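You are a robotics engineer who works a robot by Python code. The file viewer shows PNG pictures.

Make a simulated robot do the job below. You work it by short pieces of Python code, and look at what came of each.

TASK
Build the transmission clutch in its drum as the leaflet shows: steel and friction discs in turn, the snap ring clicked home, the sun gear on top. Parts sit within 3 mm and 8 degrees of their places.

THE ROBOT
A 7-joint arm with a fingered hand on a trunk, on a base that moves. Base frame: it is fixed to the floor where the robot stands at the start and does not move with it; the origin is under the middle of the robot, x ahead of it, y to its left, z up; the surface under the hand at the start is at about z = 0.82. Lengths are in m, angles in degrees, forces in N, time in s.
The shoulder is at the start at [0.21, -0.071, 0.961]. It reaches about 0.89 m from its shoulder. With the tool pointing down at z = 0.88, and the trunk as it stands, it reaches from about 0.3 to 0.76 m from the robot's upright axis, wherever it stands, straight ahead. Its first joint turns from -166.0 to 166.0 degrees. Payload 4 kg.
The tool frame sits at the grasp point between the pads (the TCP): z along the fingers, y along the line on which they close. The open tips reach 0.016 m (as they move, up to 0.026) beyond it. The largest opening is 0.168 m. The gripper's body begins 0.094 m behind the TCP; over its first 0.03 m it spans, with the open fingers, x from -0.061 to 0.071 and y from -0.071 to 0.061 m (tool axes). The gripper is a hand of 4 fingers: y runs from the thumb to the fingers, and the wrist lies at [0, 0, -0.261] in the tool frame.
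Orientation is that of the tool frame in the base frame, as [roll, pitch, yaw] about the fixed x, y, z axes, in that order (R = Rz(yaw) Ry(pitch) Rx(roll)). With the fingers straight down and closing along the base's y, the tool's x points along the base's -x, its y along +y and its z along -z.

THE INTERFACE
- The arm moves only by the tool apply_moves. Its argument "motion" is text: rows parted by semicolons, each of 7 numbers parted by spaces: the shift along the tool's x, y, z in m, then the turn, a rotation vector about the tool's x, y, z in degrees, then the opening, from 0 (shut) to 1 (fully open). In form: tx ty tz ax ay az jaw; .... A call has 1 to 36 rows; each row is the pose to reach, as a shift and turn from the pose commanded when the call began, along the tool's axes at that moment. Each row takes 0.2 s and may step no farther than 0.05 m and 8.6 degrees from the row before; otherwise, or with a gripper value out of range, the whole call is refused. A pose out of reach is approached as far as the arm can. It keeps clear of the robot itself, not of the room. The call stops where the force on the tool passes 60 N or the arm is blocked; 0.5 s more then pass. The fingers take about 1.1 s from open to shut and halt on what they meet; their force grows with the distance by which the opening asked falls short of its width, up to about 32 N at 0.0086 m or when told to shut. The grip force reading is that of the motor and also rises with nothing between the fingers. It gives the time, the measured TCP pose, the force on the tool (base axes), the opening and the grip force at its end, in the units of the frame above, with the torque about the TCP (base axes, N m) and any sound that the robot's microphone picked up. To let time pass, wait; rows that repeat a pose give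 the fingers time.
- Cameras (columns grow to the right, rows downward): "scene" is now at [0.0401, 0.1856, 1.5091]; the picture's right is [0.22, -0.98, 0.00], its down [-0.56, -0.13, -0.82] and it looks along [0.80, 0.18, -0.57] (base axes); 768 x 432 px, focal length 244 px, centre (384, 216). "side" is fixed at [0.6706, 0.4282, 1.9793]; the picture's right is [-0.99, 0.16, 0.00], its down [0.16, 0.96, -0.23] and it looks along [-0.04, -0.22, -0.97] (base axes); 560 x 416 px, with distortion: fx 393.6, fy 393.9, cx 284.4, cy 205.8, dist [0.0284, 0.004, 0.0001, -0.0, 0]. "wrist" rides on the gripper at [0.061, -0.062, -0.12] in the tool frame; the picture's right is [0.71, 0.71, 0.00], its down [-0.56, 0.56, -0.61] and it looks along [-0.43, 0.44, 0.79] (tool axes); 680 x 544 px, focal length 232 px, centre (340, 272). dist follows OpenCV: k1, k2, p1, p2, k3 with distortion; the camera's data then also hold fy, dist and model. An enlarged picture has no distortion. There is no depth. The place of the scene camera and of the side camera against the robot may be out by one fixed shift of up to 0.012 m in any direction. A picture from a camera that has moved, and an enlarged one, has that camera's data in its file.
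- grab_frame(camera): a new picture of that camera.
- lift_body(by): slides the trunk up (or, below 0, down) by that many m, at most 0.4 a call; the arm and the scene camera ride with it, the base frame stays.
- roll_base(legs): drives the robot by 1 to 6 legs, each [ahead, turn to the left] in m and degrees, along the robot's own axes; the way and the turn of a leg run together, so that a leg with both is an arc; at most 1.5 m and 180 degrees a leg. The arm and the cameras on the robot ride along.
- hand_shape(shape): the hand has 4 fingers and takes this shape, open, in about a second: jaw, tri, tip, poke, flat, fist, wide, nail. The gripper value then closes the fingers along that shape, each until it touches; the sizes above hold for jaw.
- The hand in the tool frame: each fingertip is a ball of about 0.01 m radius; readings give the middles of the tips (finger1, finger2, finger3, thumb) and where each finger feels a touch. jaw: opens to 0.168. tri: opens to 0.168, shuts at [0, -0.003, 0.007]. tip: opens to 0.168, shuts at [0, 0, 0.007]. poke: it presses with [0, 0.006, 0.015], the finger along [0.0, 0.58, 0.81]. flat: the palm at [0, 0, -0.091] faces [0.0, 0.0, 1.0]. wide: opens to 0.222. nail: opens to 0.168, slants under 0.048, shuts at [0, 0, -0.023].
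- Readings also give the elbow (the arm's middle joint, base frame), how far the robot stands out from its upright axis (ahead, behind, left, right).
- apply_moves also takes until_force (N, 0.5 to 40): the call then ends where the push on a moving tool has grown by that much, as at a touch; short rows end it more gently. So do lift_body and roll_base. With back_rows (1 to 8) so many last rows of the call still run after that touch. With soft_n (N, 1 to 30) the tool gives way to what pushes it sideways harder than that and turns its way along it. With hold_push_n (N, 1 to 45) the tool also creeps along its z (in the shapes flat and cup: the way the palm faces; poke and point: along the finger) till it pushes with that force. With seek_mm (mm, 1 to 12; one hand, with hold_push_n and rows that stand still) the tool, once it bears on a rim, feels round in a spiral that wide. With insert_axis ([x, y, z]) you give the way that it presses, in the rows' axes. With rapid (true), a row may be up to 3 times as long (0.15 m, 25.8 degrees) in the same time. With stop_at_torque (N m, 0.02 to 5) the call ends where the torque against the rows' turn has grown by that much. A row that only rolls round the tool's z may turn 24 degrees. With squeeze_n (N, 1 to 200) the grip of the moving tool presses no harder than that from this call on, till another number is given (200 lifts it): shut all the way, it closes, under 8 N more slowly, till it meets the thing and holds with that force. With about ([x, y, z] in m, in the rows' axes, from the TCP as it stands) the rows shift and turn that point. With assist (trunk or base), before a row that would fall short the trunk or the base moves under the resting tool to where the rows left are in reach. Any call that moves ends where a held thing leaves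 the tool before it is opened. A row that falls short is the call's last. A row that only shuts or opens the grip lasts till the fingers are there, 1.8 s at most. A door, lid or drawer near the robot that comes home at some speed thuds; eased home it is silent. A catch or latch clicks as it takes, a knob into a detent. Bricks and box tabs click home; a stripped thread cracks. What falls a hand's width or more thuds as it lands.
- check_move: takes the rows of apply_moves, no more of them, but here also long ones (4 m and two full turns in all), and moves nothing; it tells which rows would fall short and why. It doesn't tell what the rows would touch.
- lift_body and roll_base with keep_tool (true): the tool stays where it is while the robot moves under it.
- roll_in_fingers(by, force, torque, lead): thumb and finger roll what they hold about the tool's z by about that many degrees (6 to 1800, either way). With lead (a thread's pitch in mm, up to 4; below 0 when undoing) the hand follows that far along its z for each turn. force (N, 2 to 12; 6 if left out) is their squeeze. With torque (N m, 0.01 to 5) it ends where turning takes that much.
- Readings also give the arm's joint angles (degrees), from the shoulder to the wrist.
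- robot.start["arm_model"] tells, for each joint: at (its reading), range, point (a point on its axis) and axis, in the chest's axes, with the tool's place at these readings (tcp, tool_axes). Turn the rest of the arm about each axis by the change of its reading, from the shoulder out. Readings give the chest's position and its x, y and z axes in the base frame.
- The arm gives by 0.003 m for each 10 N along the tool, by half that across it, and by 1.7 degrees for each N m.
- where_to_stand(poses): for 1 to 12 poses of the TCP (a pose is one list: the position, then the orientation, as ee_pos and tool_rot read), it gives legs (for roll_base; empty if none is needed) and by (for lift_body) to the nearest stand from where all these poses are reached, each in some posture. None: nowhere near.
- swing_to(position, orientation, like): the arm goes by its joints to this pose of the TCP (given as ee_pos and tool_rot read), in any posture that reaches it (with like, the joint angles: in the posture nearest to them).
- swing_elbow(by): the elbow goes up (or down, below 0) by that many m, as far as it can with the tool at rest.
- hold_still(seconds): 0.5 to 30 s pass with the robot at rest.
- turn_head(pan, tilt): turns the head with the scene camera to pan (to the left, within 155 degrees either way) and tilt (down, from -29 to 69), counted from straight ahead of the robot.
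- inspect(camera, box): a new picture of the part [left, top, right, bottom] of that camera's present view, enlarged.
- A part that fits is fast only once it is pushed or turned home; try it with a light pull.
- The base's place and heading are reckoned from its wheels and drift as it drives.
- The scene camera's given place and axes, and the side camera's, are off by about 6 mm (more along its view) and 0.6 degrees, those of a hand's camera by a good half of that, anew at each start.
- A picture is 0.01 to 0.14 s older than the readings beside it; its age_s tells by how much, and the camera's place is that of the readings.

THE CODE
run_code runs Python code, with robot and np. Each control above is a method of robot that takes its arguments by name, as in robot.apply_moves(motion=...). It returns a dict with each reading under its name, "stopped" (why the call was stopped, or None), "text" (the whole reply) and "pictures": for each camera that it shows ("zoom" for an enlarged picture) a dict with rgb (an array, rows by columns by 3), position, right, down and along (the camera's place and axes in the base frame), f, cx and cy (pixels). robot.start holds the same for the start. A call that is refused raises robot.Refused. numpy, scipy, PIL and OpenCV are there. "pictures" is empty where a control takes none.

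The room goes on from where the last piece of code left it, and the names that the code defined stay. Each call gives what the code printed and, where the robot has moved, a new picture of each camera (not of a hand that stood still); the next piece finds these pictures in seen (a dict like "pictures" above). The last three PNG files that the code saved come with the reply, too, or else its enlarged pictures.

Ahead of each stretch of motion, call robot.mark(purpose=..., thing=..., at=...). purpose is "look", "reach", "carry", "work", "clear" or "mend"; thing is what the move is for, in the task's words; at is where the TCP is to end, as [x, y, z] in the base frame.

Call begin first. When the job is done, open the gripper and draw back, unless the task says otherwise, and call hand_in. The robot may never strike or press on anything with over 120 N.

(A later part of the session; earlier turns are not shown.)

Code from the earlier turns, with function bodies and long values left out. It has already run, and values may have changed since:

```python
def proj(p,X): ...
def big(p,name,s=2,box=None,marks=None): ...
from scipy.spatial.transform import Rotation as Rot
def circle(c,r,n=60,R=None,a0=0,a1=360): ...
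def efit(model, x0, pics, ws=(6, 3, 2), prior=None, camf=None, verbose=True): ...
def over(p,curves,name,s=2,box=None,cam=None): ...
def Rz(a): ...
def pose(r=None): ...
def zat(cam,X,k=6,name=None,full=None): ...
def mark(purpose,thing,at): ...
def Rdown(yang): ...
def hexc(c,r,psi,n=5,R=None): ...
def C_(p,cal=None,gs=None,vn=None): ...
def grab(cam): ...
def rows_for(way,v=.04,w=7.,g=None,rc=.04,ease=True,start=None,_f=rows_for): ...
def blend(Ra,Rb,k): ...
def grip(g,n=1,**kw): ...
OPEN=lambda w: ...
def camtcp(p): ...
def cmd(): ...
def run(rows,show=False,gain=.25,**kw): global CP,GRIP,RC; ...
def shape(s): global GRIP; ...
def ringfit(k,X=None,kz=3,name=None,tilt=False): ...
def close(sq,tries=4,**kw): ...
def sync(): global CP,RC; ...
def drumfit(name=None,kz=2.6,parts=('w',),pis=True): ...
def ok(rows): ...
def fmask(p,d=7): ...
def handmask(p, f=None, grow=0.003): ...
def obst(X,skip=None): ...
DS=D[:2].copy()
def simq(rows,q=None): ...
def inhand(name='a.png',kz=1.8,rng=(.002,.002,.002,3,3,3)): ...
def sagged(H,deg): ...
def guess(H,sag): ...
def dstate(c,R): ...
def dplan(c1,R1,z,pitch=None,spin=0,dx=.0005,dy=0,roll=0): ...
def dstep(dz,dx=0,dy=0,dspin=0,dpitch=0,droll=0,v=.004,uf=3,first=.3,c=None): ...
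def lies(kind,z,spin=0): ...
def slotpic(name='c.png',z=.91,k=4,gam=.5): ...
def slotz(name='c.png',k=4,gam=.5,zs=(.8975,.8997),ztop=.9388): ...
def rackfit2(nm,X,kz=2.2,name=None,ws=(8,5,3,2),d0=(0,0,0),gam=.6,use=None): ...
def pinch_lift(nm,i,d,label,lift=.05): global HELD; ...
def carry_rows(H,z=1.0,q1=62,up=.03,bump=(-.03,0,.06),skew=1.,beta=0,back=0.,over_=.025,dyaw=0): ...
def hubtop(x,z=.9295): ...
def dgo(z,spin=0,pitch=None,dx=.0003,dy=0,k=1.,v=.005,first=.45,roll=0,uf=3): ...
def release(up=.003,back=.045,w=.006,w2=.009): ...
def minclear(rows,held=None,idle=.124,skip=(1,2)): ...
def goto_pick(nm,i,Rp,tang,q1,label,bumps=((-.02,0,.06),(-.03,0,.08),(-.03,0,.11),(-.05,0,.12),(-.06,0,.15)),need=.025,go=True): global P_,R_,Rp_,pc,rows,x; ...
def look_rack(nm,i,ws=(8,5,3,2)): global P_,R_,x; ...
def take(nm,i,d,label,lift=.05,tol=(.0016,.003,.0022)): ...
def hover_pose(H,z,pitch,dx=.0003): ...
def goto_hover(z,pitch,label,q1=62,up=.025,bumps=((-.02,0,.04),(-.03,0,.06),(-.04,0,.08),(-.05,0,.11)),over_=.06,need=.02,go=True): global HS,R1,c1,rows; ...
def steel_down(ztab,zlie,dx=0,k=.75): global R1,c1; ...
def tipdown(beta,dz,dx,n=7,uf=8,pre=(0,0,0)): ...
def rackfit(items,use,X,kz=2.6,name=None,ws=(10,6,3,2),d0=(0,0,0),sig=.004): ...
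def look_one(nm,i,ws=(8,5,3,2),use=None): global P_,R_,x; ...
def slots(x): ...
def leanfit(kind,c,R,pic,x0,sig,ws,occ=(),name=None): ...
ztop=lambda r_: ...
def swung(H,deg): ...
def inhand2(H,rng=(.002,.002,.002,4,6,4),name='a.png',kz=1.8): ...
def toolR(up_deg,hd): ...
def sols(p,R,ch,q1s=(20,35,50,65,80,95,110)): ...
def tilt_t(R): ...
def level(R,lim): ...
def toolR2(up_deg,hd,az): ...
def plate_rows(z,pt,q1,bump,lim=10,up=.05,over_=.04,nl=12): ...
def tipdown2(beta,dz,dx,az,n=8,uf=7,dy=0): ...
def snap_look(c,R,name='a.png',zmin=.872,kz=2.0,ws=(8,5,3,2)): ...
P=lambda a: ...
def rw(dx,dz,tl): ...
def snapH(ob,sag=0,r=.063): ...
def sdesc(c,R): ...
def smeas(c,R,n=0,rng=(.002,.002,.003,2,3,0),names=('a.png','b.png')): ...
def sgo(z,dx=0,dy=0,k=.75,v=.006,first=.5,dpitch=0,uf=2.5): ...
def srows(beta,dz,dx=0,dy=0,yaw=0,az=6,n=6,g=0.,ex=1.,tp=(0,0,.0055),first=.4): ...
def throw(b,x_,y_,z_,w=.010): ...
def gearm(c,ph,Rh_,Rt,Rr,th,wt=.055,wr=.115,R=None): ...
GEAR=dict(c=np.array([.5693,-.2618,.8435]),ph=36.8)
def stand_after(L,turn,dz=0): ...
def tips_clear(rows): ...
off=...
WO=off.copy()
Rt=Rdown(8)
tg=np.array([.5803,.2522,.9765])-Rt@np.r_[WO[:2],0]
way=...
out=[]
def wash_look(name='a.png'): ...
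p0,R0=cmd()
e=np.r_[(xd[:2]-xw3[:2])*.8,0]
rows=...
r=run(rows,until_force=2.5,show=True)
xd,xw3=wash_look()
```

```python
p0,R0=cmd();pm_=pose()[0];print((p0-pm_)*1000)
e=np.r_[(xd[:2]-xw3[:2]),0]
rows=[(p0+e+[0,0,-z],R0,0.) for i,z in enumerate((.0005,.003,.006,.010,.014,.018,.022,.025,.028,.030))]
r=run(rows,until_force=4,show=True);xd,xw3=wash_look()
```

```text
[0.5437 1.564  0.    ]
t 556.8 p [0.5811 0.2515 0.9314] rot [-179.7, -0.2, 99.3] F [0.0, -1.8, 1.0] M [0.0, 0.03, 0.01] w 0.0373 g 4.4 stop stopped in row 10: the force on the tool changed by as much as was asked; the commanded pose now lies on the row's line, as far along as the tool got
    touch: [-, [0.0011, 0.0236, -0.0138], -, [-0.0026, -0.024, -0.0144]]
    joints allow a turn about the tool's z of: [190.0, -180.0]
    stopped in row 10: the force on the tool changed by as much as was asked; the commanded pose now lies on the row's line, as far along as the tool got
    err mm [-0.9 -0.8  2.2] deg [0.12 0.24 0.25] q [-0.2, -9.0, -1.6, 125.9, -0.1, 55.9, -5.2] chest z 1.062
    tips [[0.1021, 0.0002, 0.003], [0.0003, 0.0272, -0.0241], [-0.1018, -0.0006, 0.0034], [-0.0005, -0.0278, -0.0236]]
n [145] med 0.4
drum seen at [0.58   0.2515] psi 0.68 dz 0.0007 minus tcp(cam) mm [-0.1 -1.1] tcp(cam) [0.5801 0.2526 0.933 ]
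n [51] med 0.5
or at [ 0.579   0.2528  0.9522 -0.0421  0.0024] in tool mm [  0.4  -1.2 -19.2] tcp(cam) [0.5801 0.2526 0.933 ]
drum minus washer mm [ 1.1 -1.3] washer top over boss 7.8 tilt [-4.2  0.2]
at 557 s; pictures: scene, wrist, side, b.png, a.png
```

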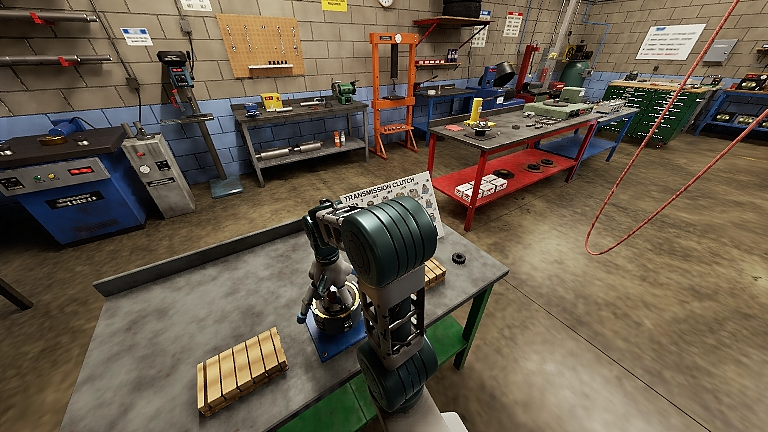

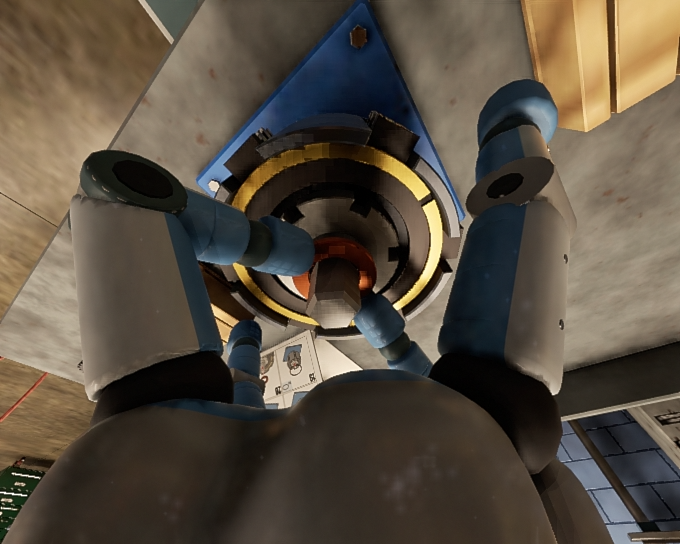

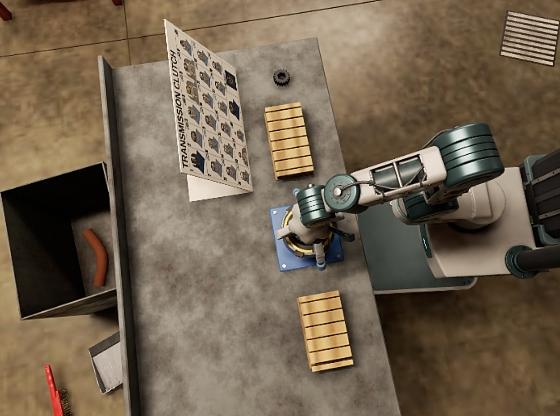

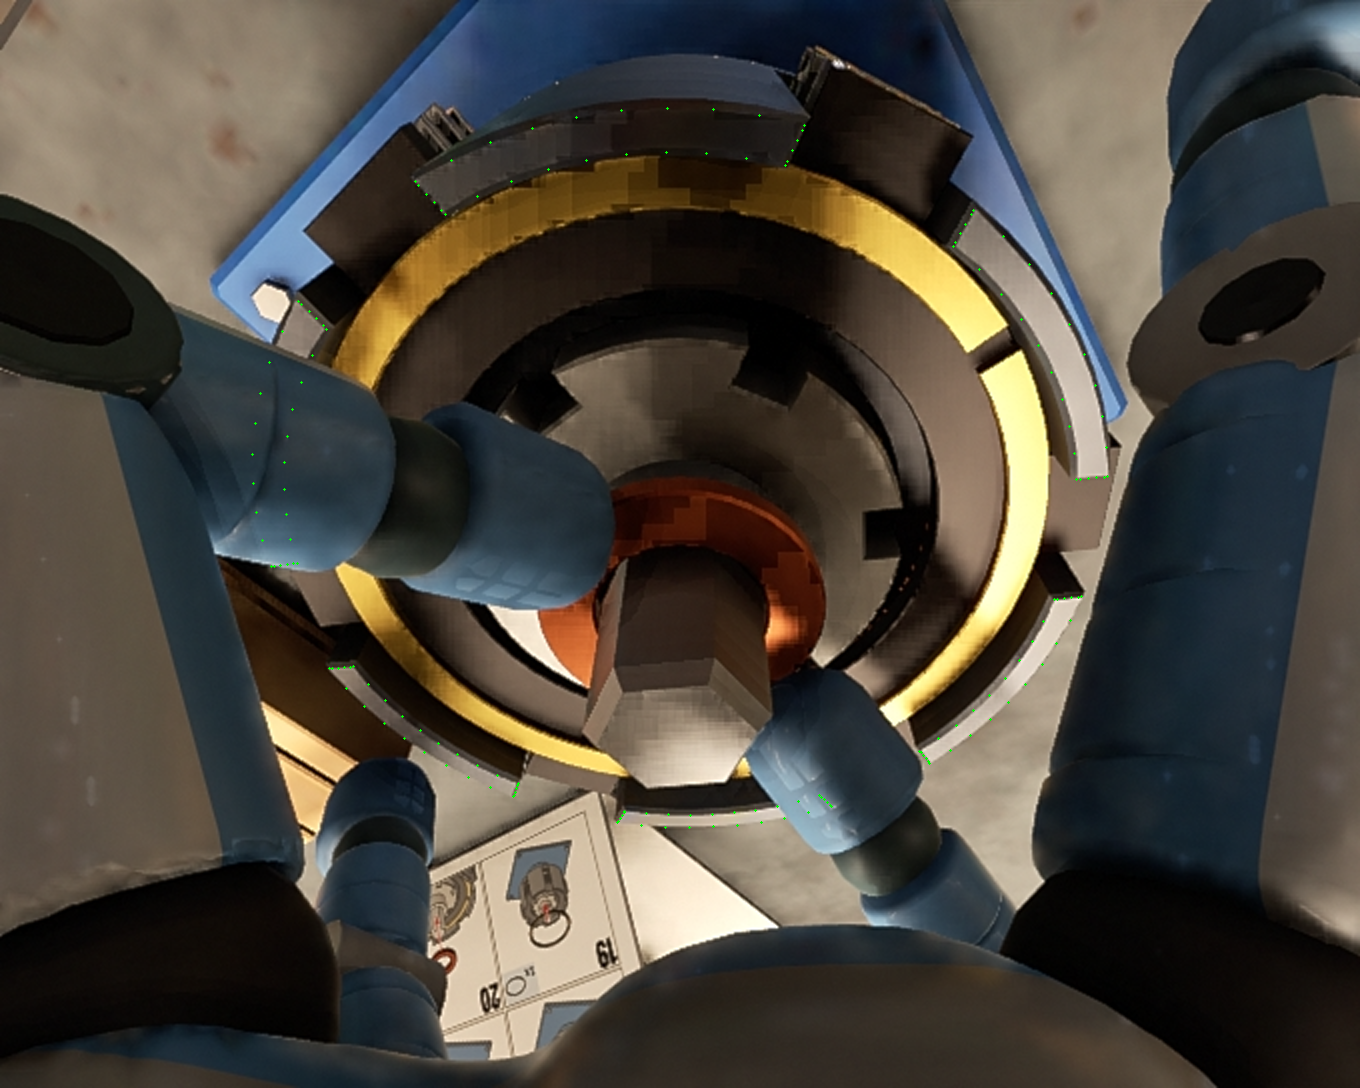

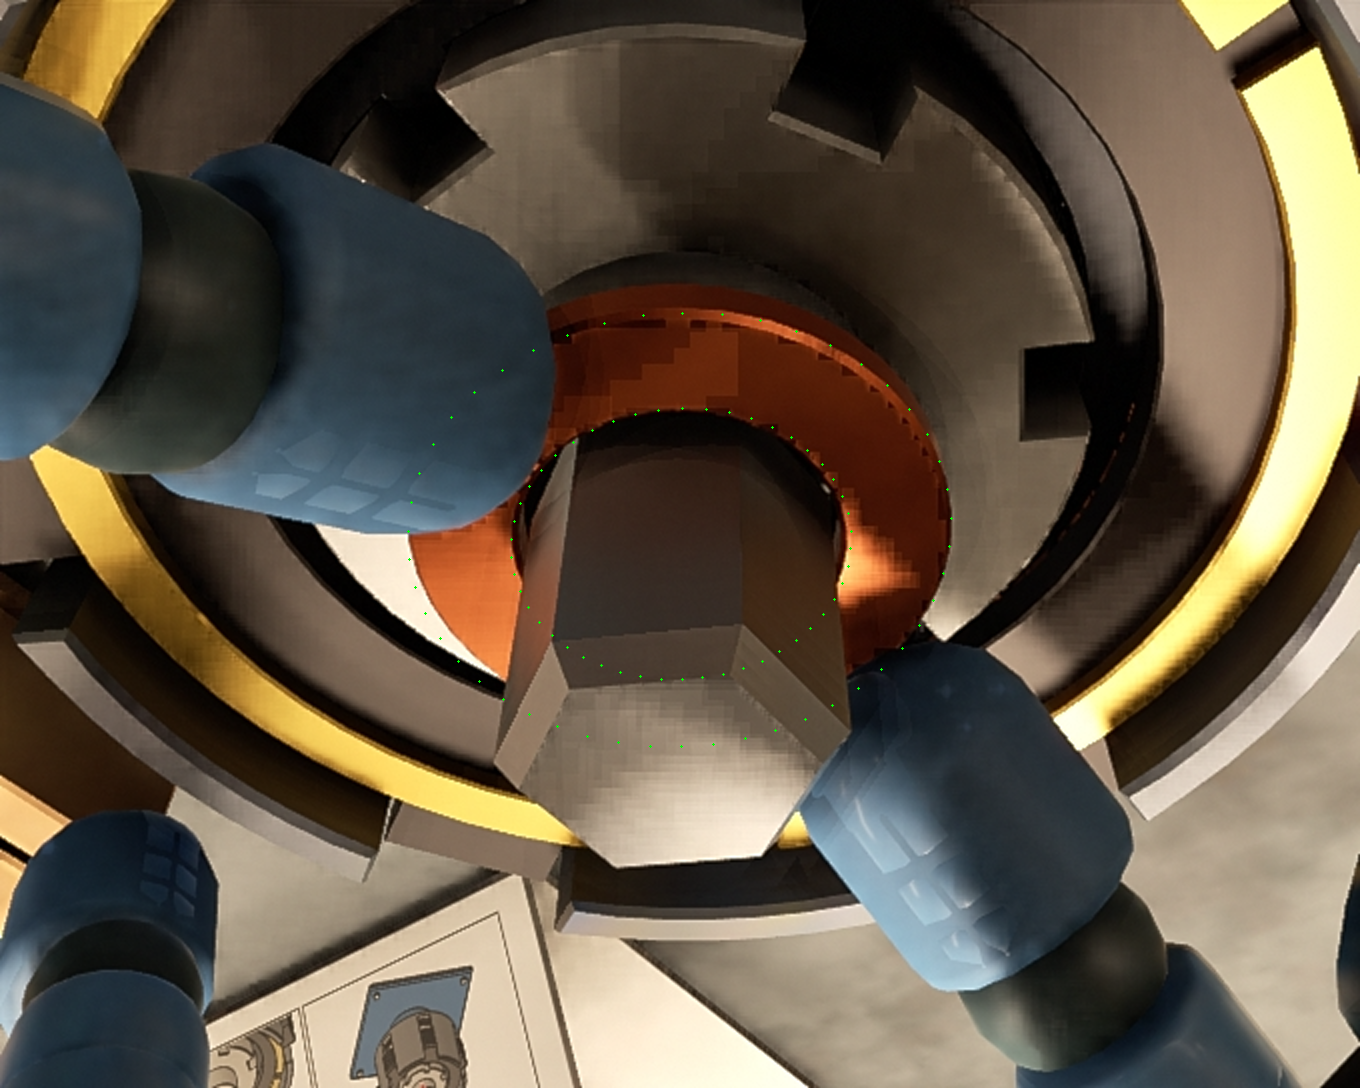

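```python
p0,R0=cmd();mark('clear','orange washer',p0+[0,0,.07])
rows=[(p0+[0,-.0005,0],R0,OPEN(.05))]*2+[(p0+[0,-.0005,z],R0,OPEN(.05)) for z in (.004,.015,.032,.05,.064,.07)]
r=run(rows,show=True)
xd,P_,R_=drumfit('b.png',kz=1.7,pis=False)
f=grab('wrist');w=handmask(zat('wrist',[DS[0],DS[1],.948],4,full=f),f);v=dict(w);v['rgb']=(255*(np.asarray(w['rgb'])/255.)**.7).astype(np.uint8)
cam=C_(w);a0=np.degrees(np.arctan2(*(cam['position'][:2]-xd[:2])[::-1]))
m=lambda x,_:[circle(x[:3],.0237,50,None,a0-125,a0+125),circle(x[:3],.0149,30,None,a0-80,a0+80)]
xo=efit(m,[xd[0],xd[1],.9477+xd[3]],[w],ws=(8,5,3,2));print('washer minus drum',((xo[:2]-xd[:2])*1000).round(1),'top z',xo[2]-xd[3]);over(v,m(xo,0),'a.png',2,cam=cam)
```

```text
t 559.4 p [0.5818 0.2524 1.0028] rot [-179.7, -0.2, 99.3] F [-1.1, -0.1, 0.2] M [0.03, 0.0, 0.02] w 0.05 g 0.1 stop None
    joints allow a turn about the tool's z of: [190.0, -180.0]
    err mm [-0.1  0.5  1.4] deg [0.12 0.24 0.25] q [-0.3, -8.7, -7.0, 116.5, -0.1, 70.7, -5.2] chest z 1.0621
    tips [[0.1241, -0.001, -0.0114], [-0.0006, 0.0351, -0.0208], [-0.1239, 0.0004, -0.013], [0.0003, -0.0336, -0.0209]]
n [140] med 0.31
drum seen at [0.5802 0.2513] psi 0.74 dz 0.0013 minus tcp(cam) mm [-0.5 -1.1] tcp(cam) [0.5806 0.2524 1.0053]
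n [71] med 0.16
washer minus drum [-0.4  0.4] top z 0.9487880861196436
at 559 s; pictures: scene, wrist, side, b.png, a.png
```

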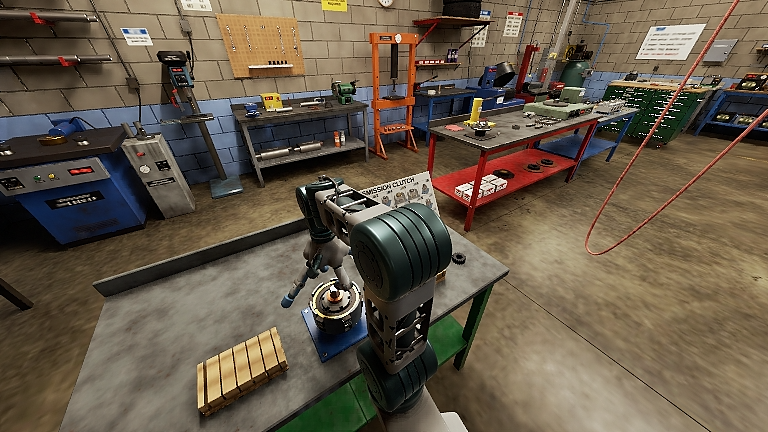

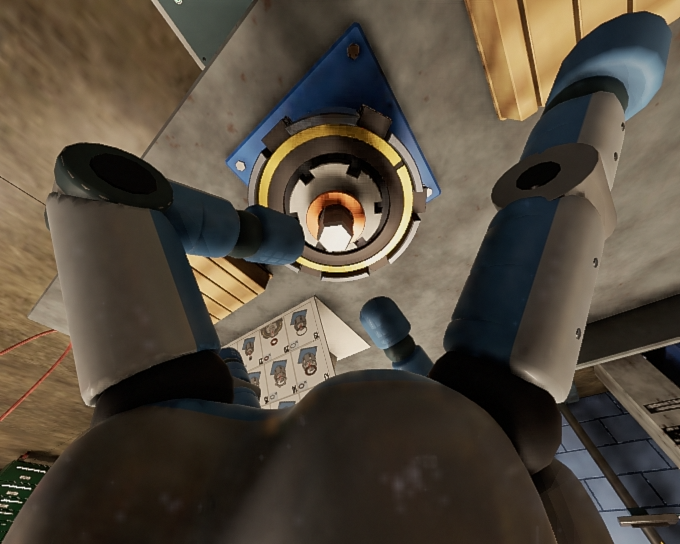

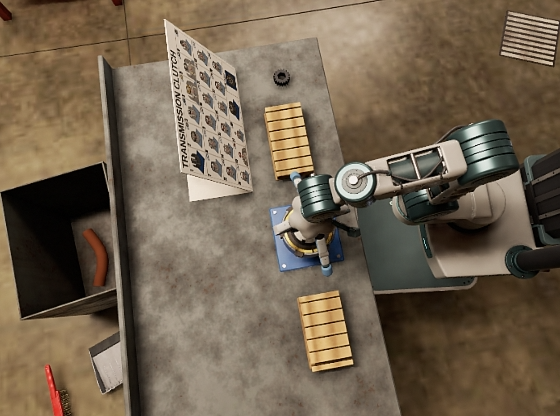

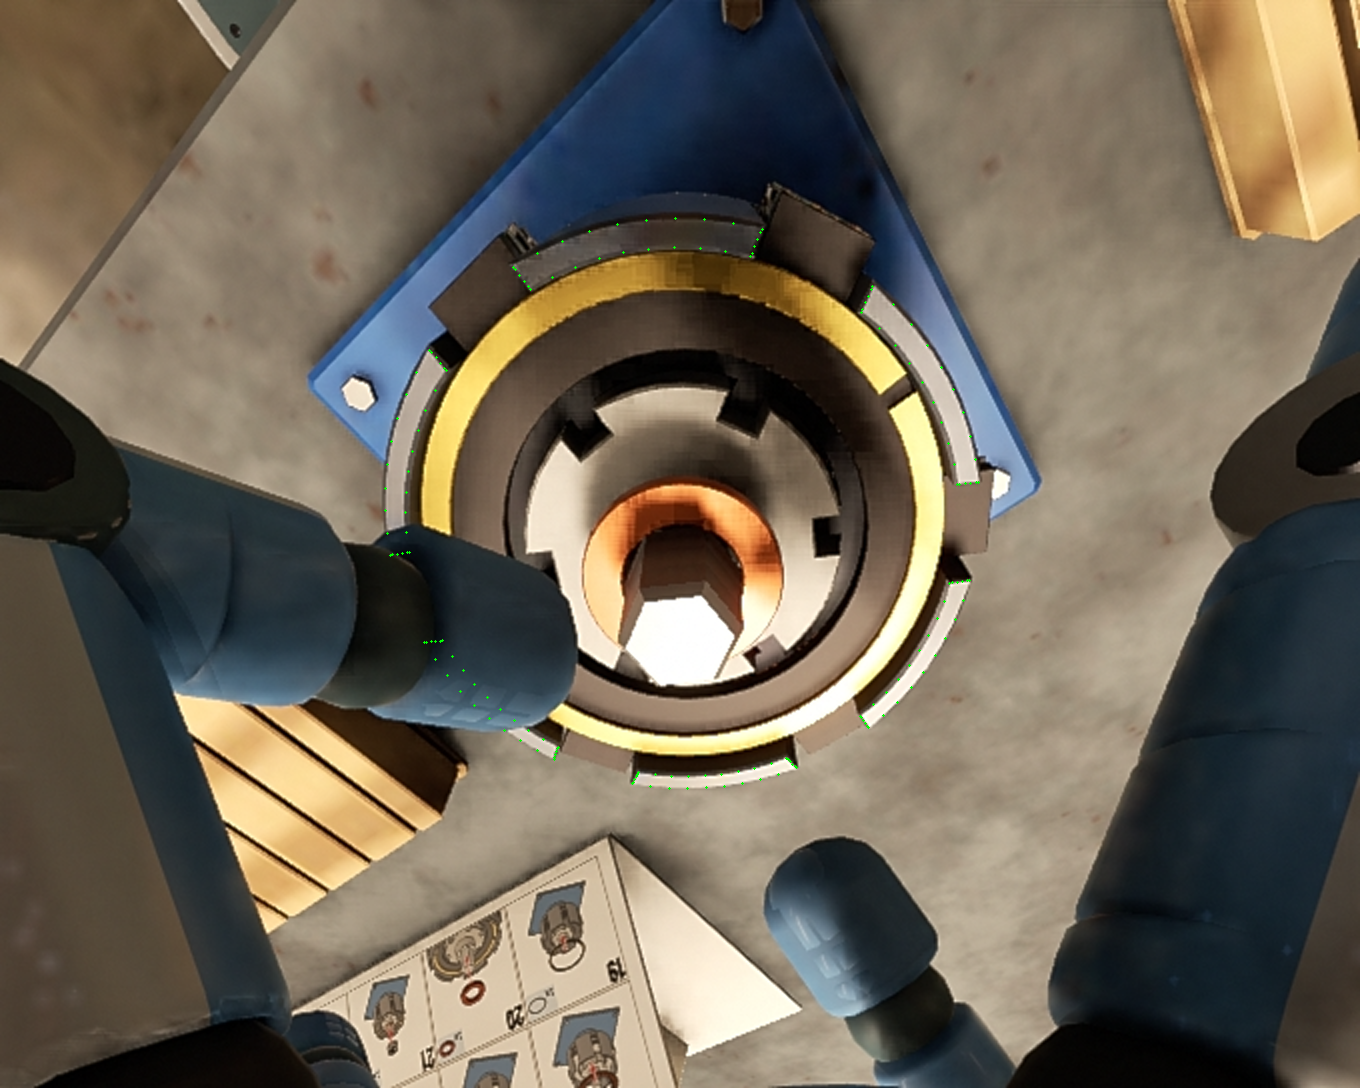

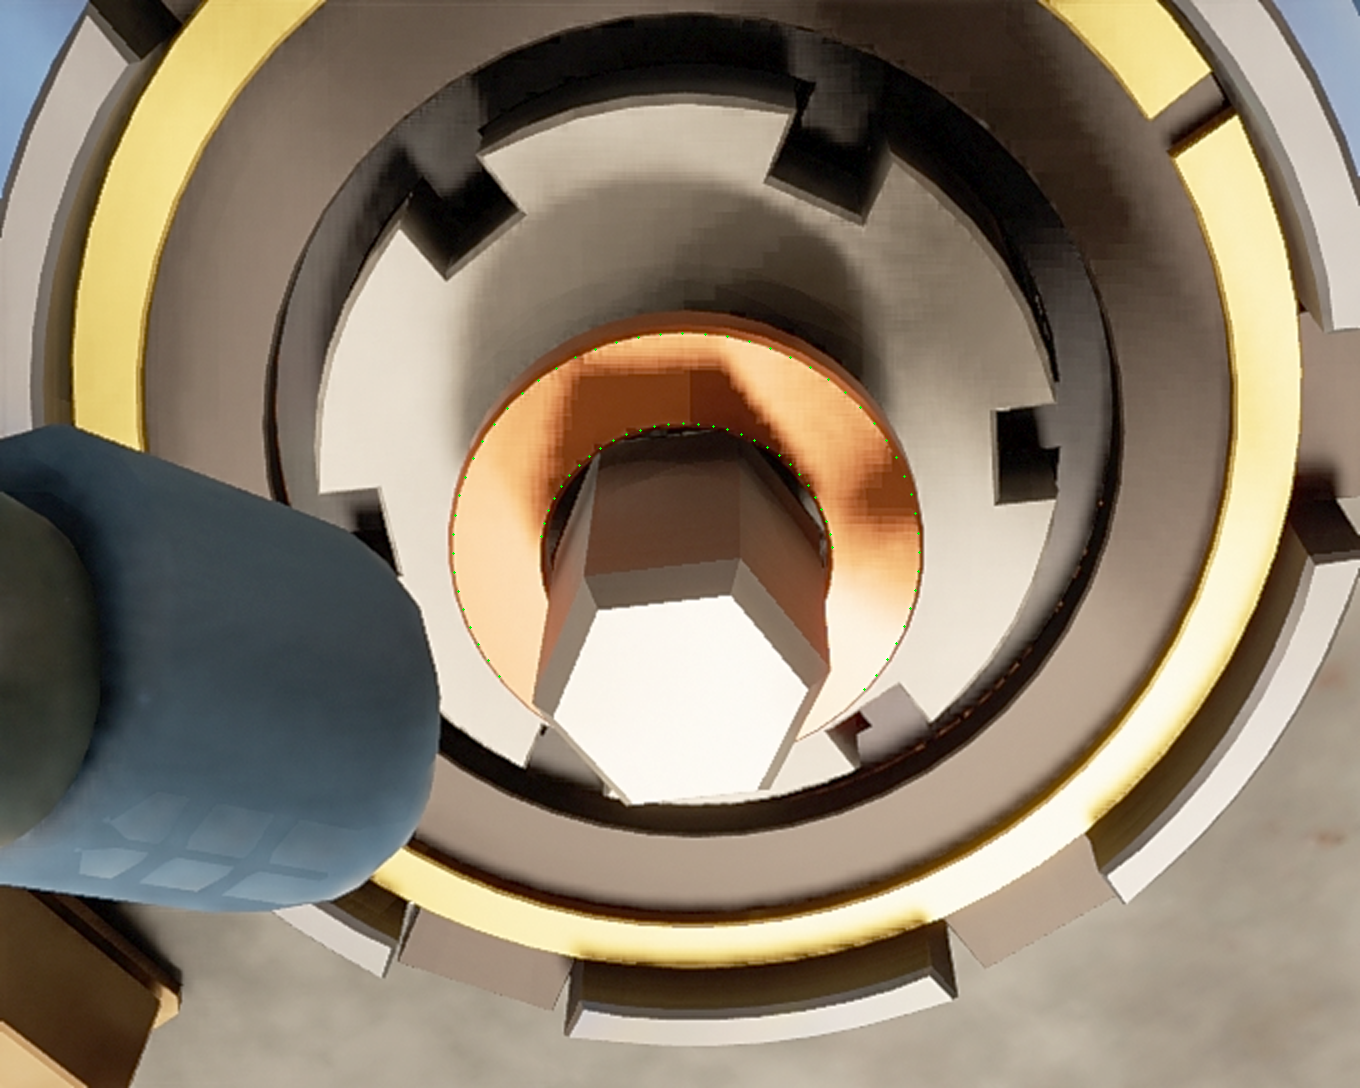

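```python
m=lambda x,_:hexc(x[:3],.0115,x[3]*20,6)
xs=efit(m,[xd[0],xd[1],.9762+xd[3],.0137/20],[w],ws=(8,5,3,2),prior=lambda x:[(x[2]-.9762-xd[3])/.0005]);print('shaft top minus drum',((xs[:2]-xd[:2])*1000).round(1),xs[2]-xd[3],'phase',np.degrees(xs[3]*20))
p0,R0=cmd();Rg=Rdown(-23.2);gc=GEAR['c'];ph=np.r_[gc[:2],.925]
way=[(p0+[0,-.04,.012],R0),(np.array([.565,.03,1.005]),blend(R0,Rg,.45)),(np.r_[gc[:2]+[-.005,.05],.965],Rg),(ph,Rg)]
rows=rows_for(way,v=.045,w=7.,g=OPEN(.05),rc=.05);n=len(rows)
rows=[(p,R,OPEN(.05+(.168-.05)*np.clip((i-2)/(n-5),0,1))) for i,(p,R,g) in enumerate(rows)];simq(rows);tips_clear(rows)
if ok(rows):
    mark('reach','sun gear',[gc[0],gc[1],.842]);r=run(rows);r=shape('jaw')
    f=grab('wrist');P_,R_=camtcp(f);wg=fmask(zat('wrist',gc,5,full=f))
    def gfit(c,ph,wg,name='a.png',free=False,ws=(14,8,5,3,2),tilt=False,sz=.0008):
        def m(x,_):
            R=Rot.from_rotvec(np.r_[x[4:6]*20,0]).as_matrix() if tilt else None
            return gearm(x[:3],x[3]*20,x[6] if free else GD[0],x[7] if free else GD[1],x[8] if free else GD[2],x[3]*20-np.pi/6,R=R)
        x0=np.r_[c,np.radians(ph)/20,0,0,GD]
        x=efit(m,x0,[wg],ws=ws,prior=lambda x:np.r_[(x[2]-c[2])/sz,x[4:6]/.01,(x[6:]-x0[6:])/.002])
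        if name: v=dict(wg);v['rgb']=(255*(np.asarray(wg['rgb'])/255.)**.7).astype(np.uint8);over(v,m(x,0),name,2,cam=C_(wg))
        print('gear top',x[:3],'phase %.1f'%np.degrees(x[3]*20),'tilt',np.degrees(x[4:6]*20).round(1),x[6:] if free else '');return x
    GD=np.array([.0144,.0264,.0218]);big(wg,'b.png',2,None,[proj(C_(wg),X) for X in gearm(gc,np.radians(36.8),*GD,np.radians(6.8))])
```

```text
n [35] med 0.3
shaft top minus drum [-0.6  0.3] 0.9769464494345788 phase 0.45841542848845684
sim end [ 40.   5.  50.  51.  -0.  79. -28.] err 0.0000 min margin 32 max step 10.0
shaft25 shaft51 shaft35 shaft34 shaft55 drum72 drum93 rackF104 rackF97 rackF92 rackF92 rackF86 rackF66 rackF59
t 562.7 p [ 0.5681 -0.2611  0.9276] rot [-180.0, 0.0, 67.8] F [0.4, 0.9, 0.3] M [-0.02, -0.04, 0.03] w 0.1679 g 0.0 stop None
    joints allow a turn about the tool's z of: [240.0, -190.0]
    err mm [-1.2  0.7  2.6] deg [0.   0.   0.03] q [39.6, 5.4, 49.7, 50.6, -0.5, 79.8, -27.4] chest z 1.0621
t 563.6 p [ 0.5686 -0.2607  0.9276] rot [179.9, 0.0, 67.9] F [-0.2, -1.1, -0.8] M [0.01, -0.01, 0.02] w 0.1676 g 0.1 stop None
at 564 s; pictures: scene, wrist, side, b.png
```

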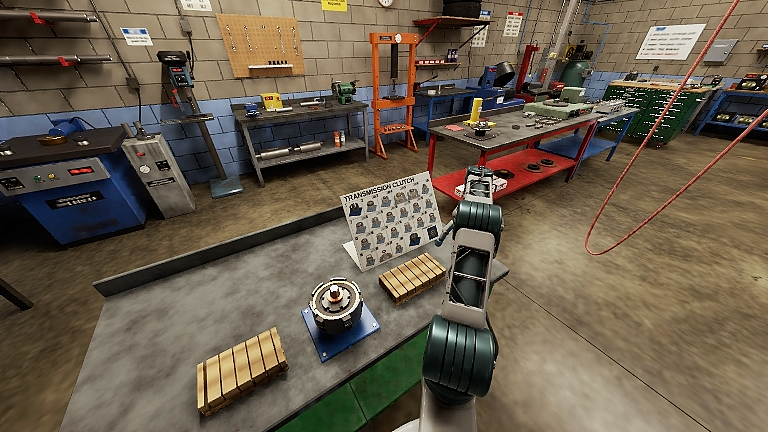

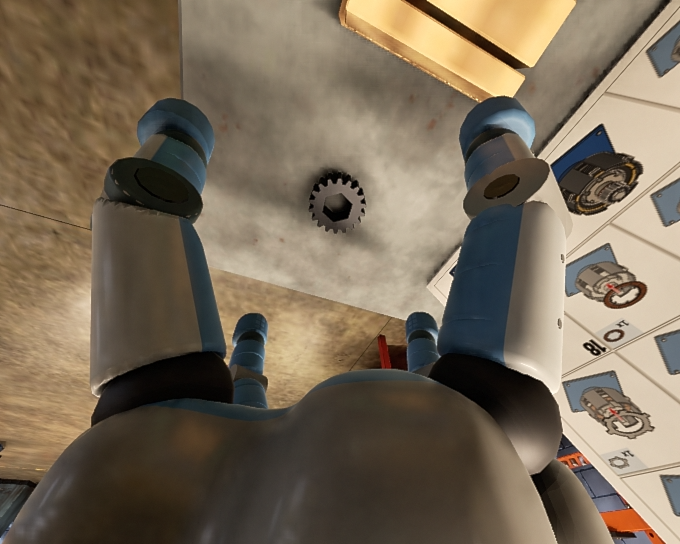

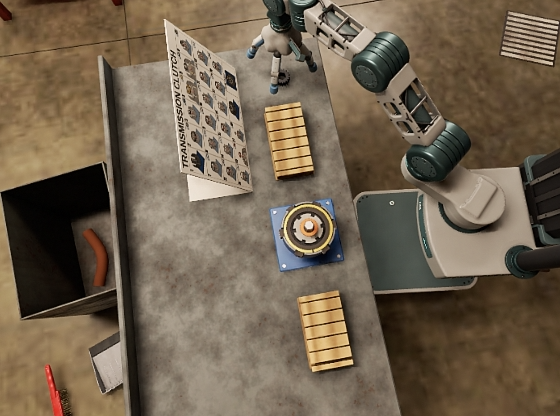

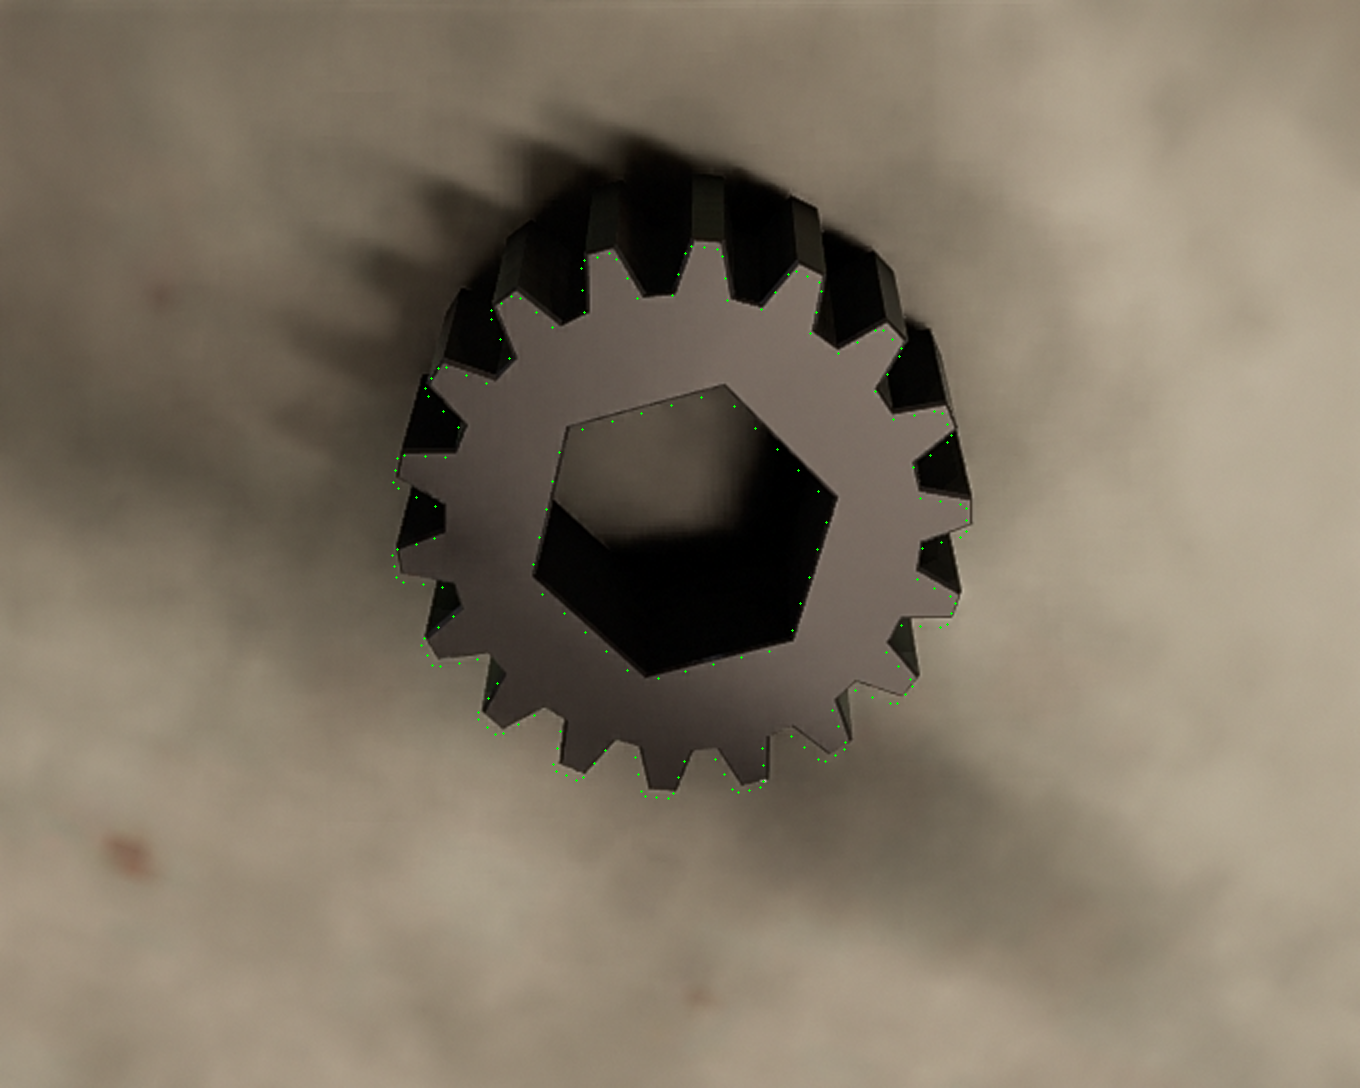

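```python
xg=gfit(gc,36.8,wg,free=True,ws=(8,5,3,2));GD=xg[6:].copy()
print('gear minus tcp',((xg[:3]-P_)*1000).round(1),'heading',np.degrees(np.arctan2(R_[1,1],R_[0,1])))
sync();p0,R0=cmd();e=np.r_[xg[:2]-P_[:2],0]*.9;Rt=Rz((np.degrees(xg[3]*20)-60)-np.degrees(np.arctan2(R_[1,1],R_[0,1])))@R0
dz=(xg[2]-.0095+.007)-P_[2];print(dz)
rows=[(p0+e*s+[0,0,dz*k],Rt,OPEN(w_)) for s,k,w_ in ((.3,.08,.14),(.6,.2,.112),(1,.35,.088),(1,.5,.07),(1,.63,.066),(1,.75,.066),(1,.86,.066),(1,.95,.066),(1,1,.066))]
simq(rows)
if ok(rows):
    r=run(rows,until_force=3,squeeze_n=20,show=True)
    f=grab('wrist');P_,R_=camtcp(f);wg=fmask(zat('wrist',gc,3,full=f));xg=gfit(xg[:3],np.degrees(xg[3]*20),wg,sz=.002);print('gear in tool',(R_.T@(xg[:3]-P_)*1000).round(1))
```

```text
n [192] med 0.35
gear top [ 0.5695 -0.2611  0.8435] phase 37.1 tilt [-0.  0.] [0.0146 0.0263 0.0213]
gear minus tcp [  0.3  -0.6 -84.3] heading -23.12489901900916
-0.08676829752550064
sim end [ 39.   6.  54.  59.  -0.  66. -28.] err 0.0000 min margin 37 max step 2.0
t 567.7 p [ 0.57   -0.2616  0.8413] rot [179.9, 0.0, 67.9] F [0.4, 0.3, 0.0] M [0.02, -0.03, 0.0] w 0.0655 g 0.1 stop None
    joints allow a turn about the tool's z of: [200.0, -150.0]
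    err mm [ 0.8 -0.5  0.4] deg [-0.04 -0.03 -0.18] q [38.8, 6.4, 55.0, 58.7, -0.3, 66.3, -27.9] chest z 1.0621
    tips [[0.0413, 0.0003, 0.0073], [0.0003, 0.0424, 0.0078], [-0.0419, 0.0, 0.0073], [0.0003, -0.0418, 0.0069]]
n [168] med 0.28
gear top [ 0.5683 -0.2617  0.8433] phase 37.0 tilt [0. 0.] 
gear in tool [ 0.5  0.2 -3. ]
at 568 s; pictures: scene, wrist, side, a.png
```

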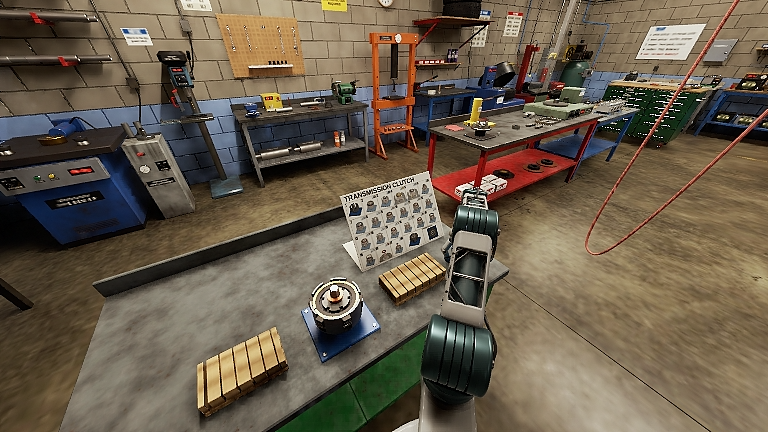

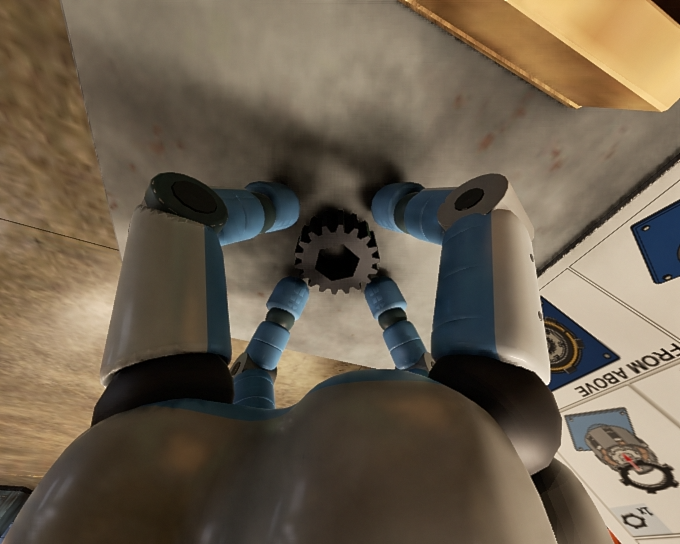

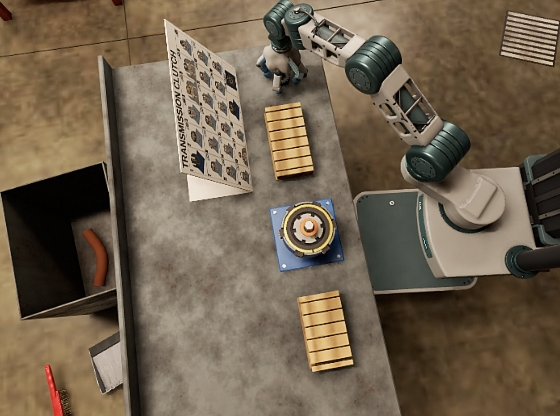

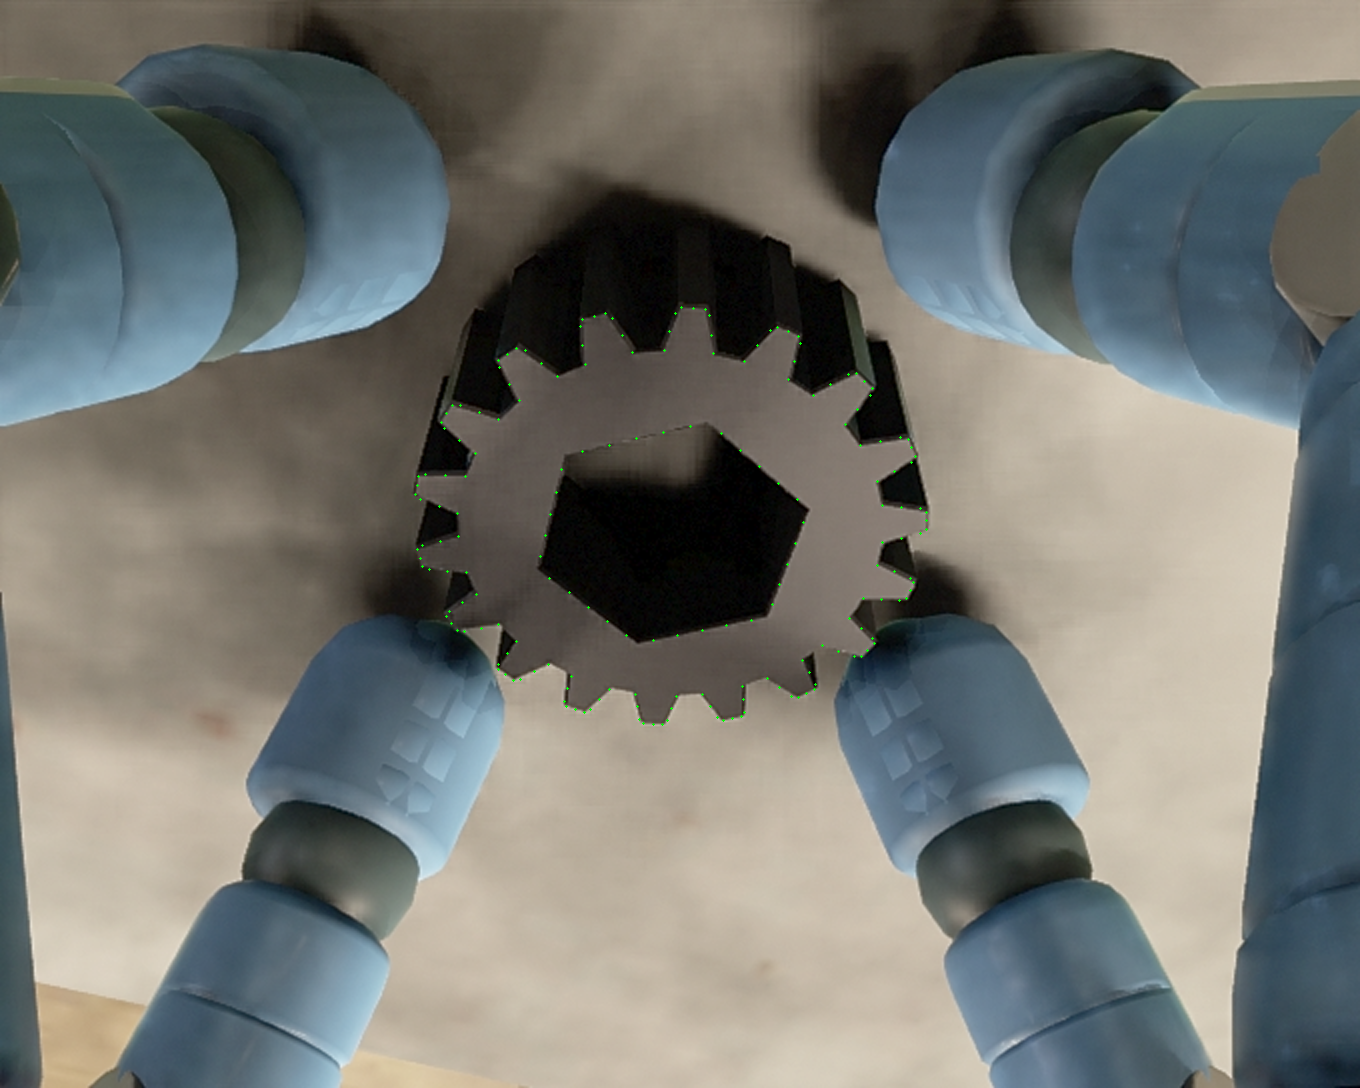

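```python
c1,R1=smeas(np.r_[DS,.9283],Rz(91),n=0,names=('b.png','c.png'))
r=close(20)
if r['grip_force']>10:
    p0,R0=cmd();mark('carry','sun gear',[DS[0],DS[1],.968])
    r=run([(p0+[0,0,z],R0,0.) for z in (.006,.02,.04,.06)],show=True)
    f=grab('wrist');P_,R_=camtcp(f);c=P_+R_@[0,0,-.003];wg=fmask(zat('wrist',c,3,full=f));xg=gfit(c,37,wg,sz=.002,tilt=True)
    GO=R_.T@(xg[:3]-P_);GPH=np.degrees(xg[3]*20)-np.degrees(np.arctan2(R_[1,1],R_[0,1]));print('gear in tool',(GO*1000).round(1),'phase in tool',GPH,R_[:,2])
```

```text
n [159, 117] med 0.29
snap centre-drum mm [-0.1 -0.2] z 0.9276 pitch(far down) -1.4 roll(left down) 0.5 spin -28.7
   lower ball [ 0.5285 -0.2461  0.8361] off slot middle mm -5875.0 in-hand centre [ 477.7 -192.   -83.8]
    gap at 92.0
t 569.3 p [ 0.57   -0.2618  0.841 ] rot [179.9, 0.0, 67.9] F [-0.4, 0.3, -0.4] M [0.02, -0.02, 0.02] w 0.0484 g 19.6 stop None
    mean force: [0.14, 0.05, 0.06]
    touch: [[0.025, 0.0011, 0.0059], [-0.0007, 0.0267, 0.0062], [-0.028, 0.0017, 0.0056], [-0.0005, -0.0236, 0.0064]]
    joints allow a turn about the tool's z of: [200.0, -150.0]
    err mm [ 0.6 -0.6 -0. ] deg [-0.03 -0.02 -0.14] q [38.8, 6.5, 55.1, 58.7, -0.3, 66.3, -27.9] chest z 1.062
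    tips [[0.0318, 0.0005, 0.0063], [-0.0004, 0.033, 0.0057], [-0.0325, 0.0004, 0.0052], [-0.0003, -0.0313, 0.0049]]
t 570.5 p [ 0.5712 -0.2621  0.8991] rot [179.9, 0.0, 67.8] F [0.3, -0.1, -1.0] M [0.01, 0.01, -0.03] w 0.0483 g 19.7 stop None
    touch: [[0.0247, 0.0005, 0.0059], [0.0, 0.0272, 0.0062], [-0.0271, 0.0008, 0.0053], [0.0004, -0.0242, 0.0075]]
    joints allow a turn about the tool's z of: [200.0, -150.0]
    err mm [ 1.6 -0.7 -1.9] deg [-0.02 -0.02 -0.2 ] q [39.0, 6.0, 50.9, 53.9, -0.4, 75.1, -27.5] chest z 1.062
    tips [[0.0318, 0.0005, 0.0063], [-0.0004, 0.033, 0.0057], [-0.0325, 0.0004, 0.0052], [-0.0003, -0.0313, 0.0049]]
n [125] med 0.24
gear top [ 0.5706 -0.2606  0.9046] phase 37.2 tilt [0.7 0.5] 
gear in tool [ 1.  -0.1 -4.1] phase in tool 60.30323675500079 [ 0.0008  0.0006 -1.    ]
at 571 s; pictures: scene, wrist, side, b.png, c.png, a.png
```

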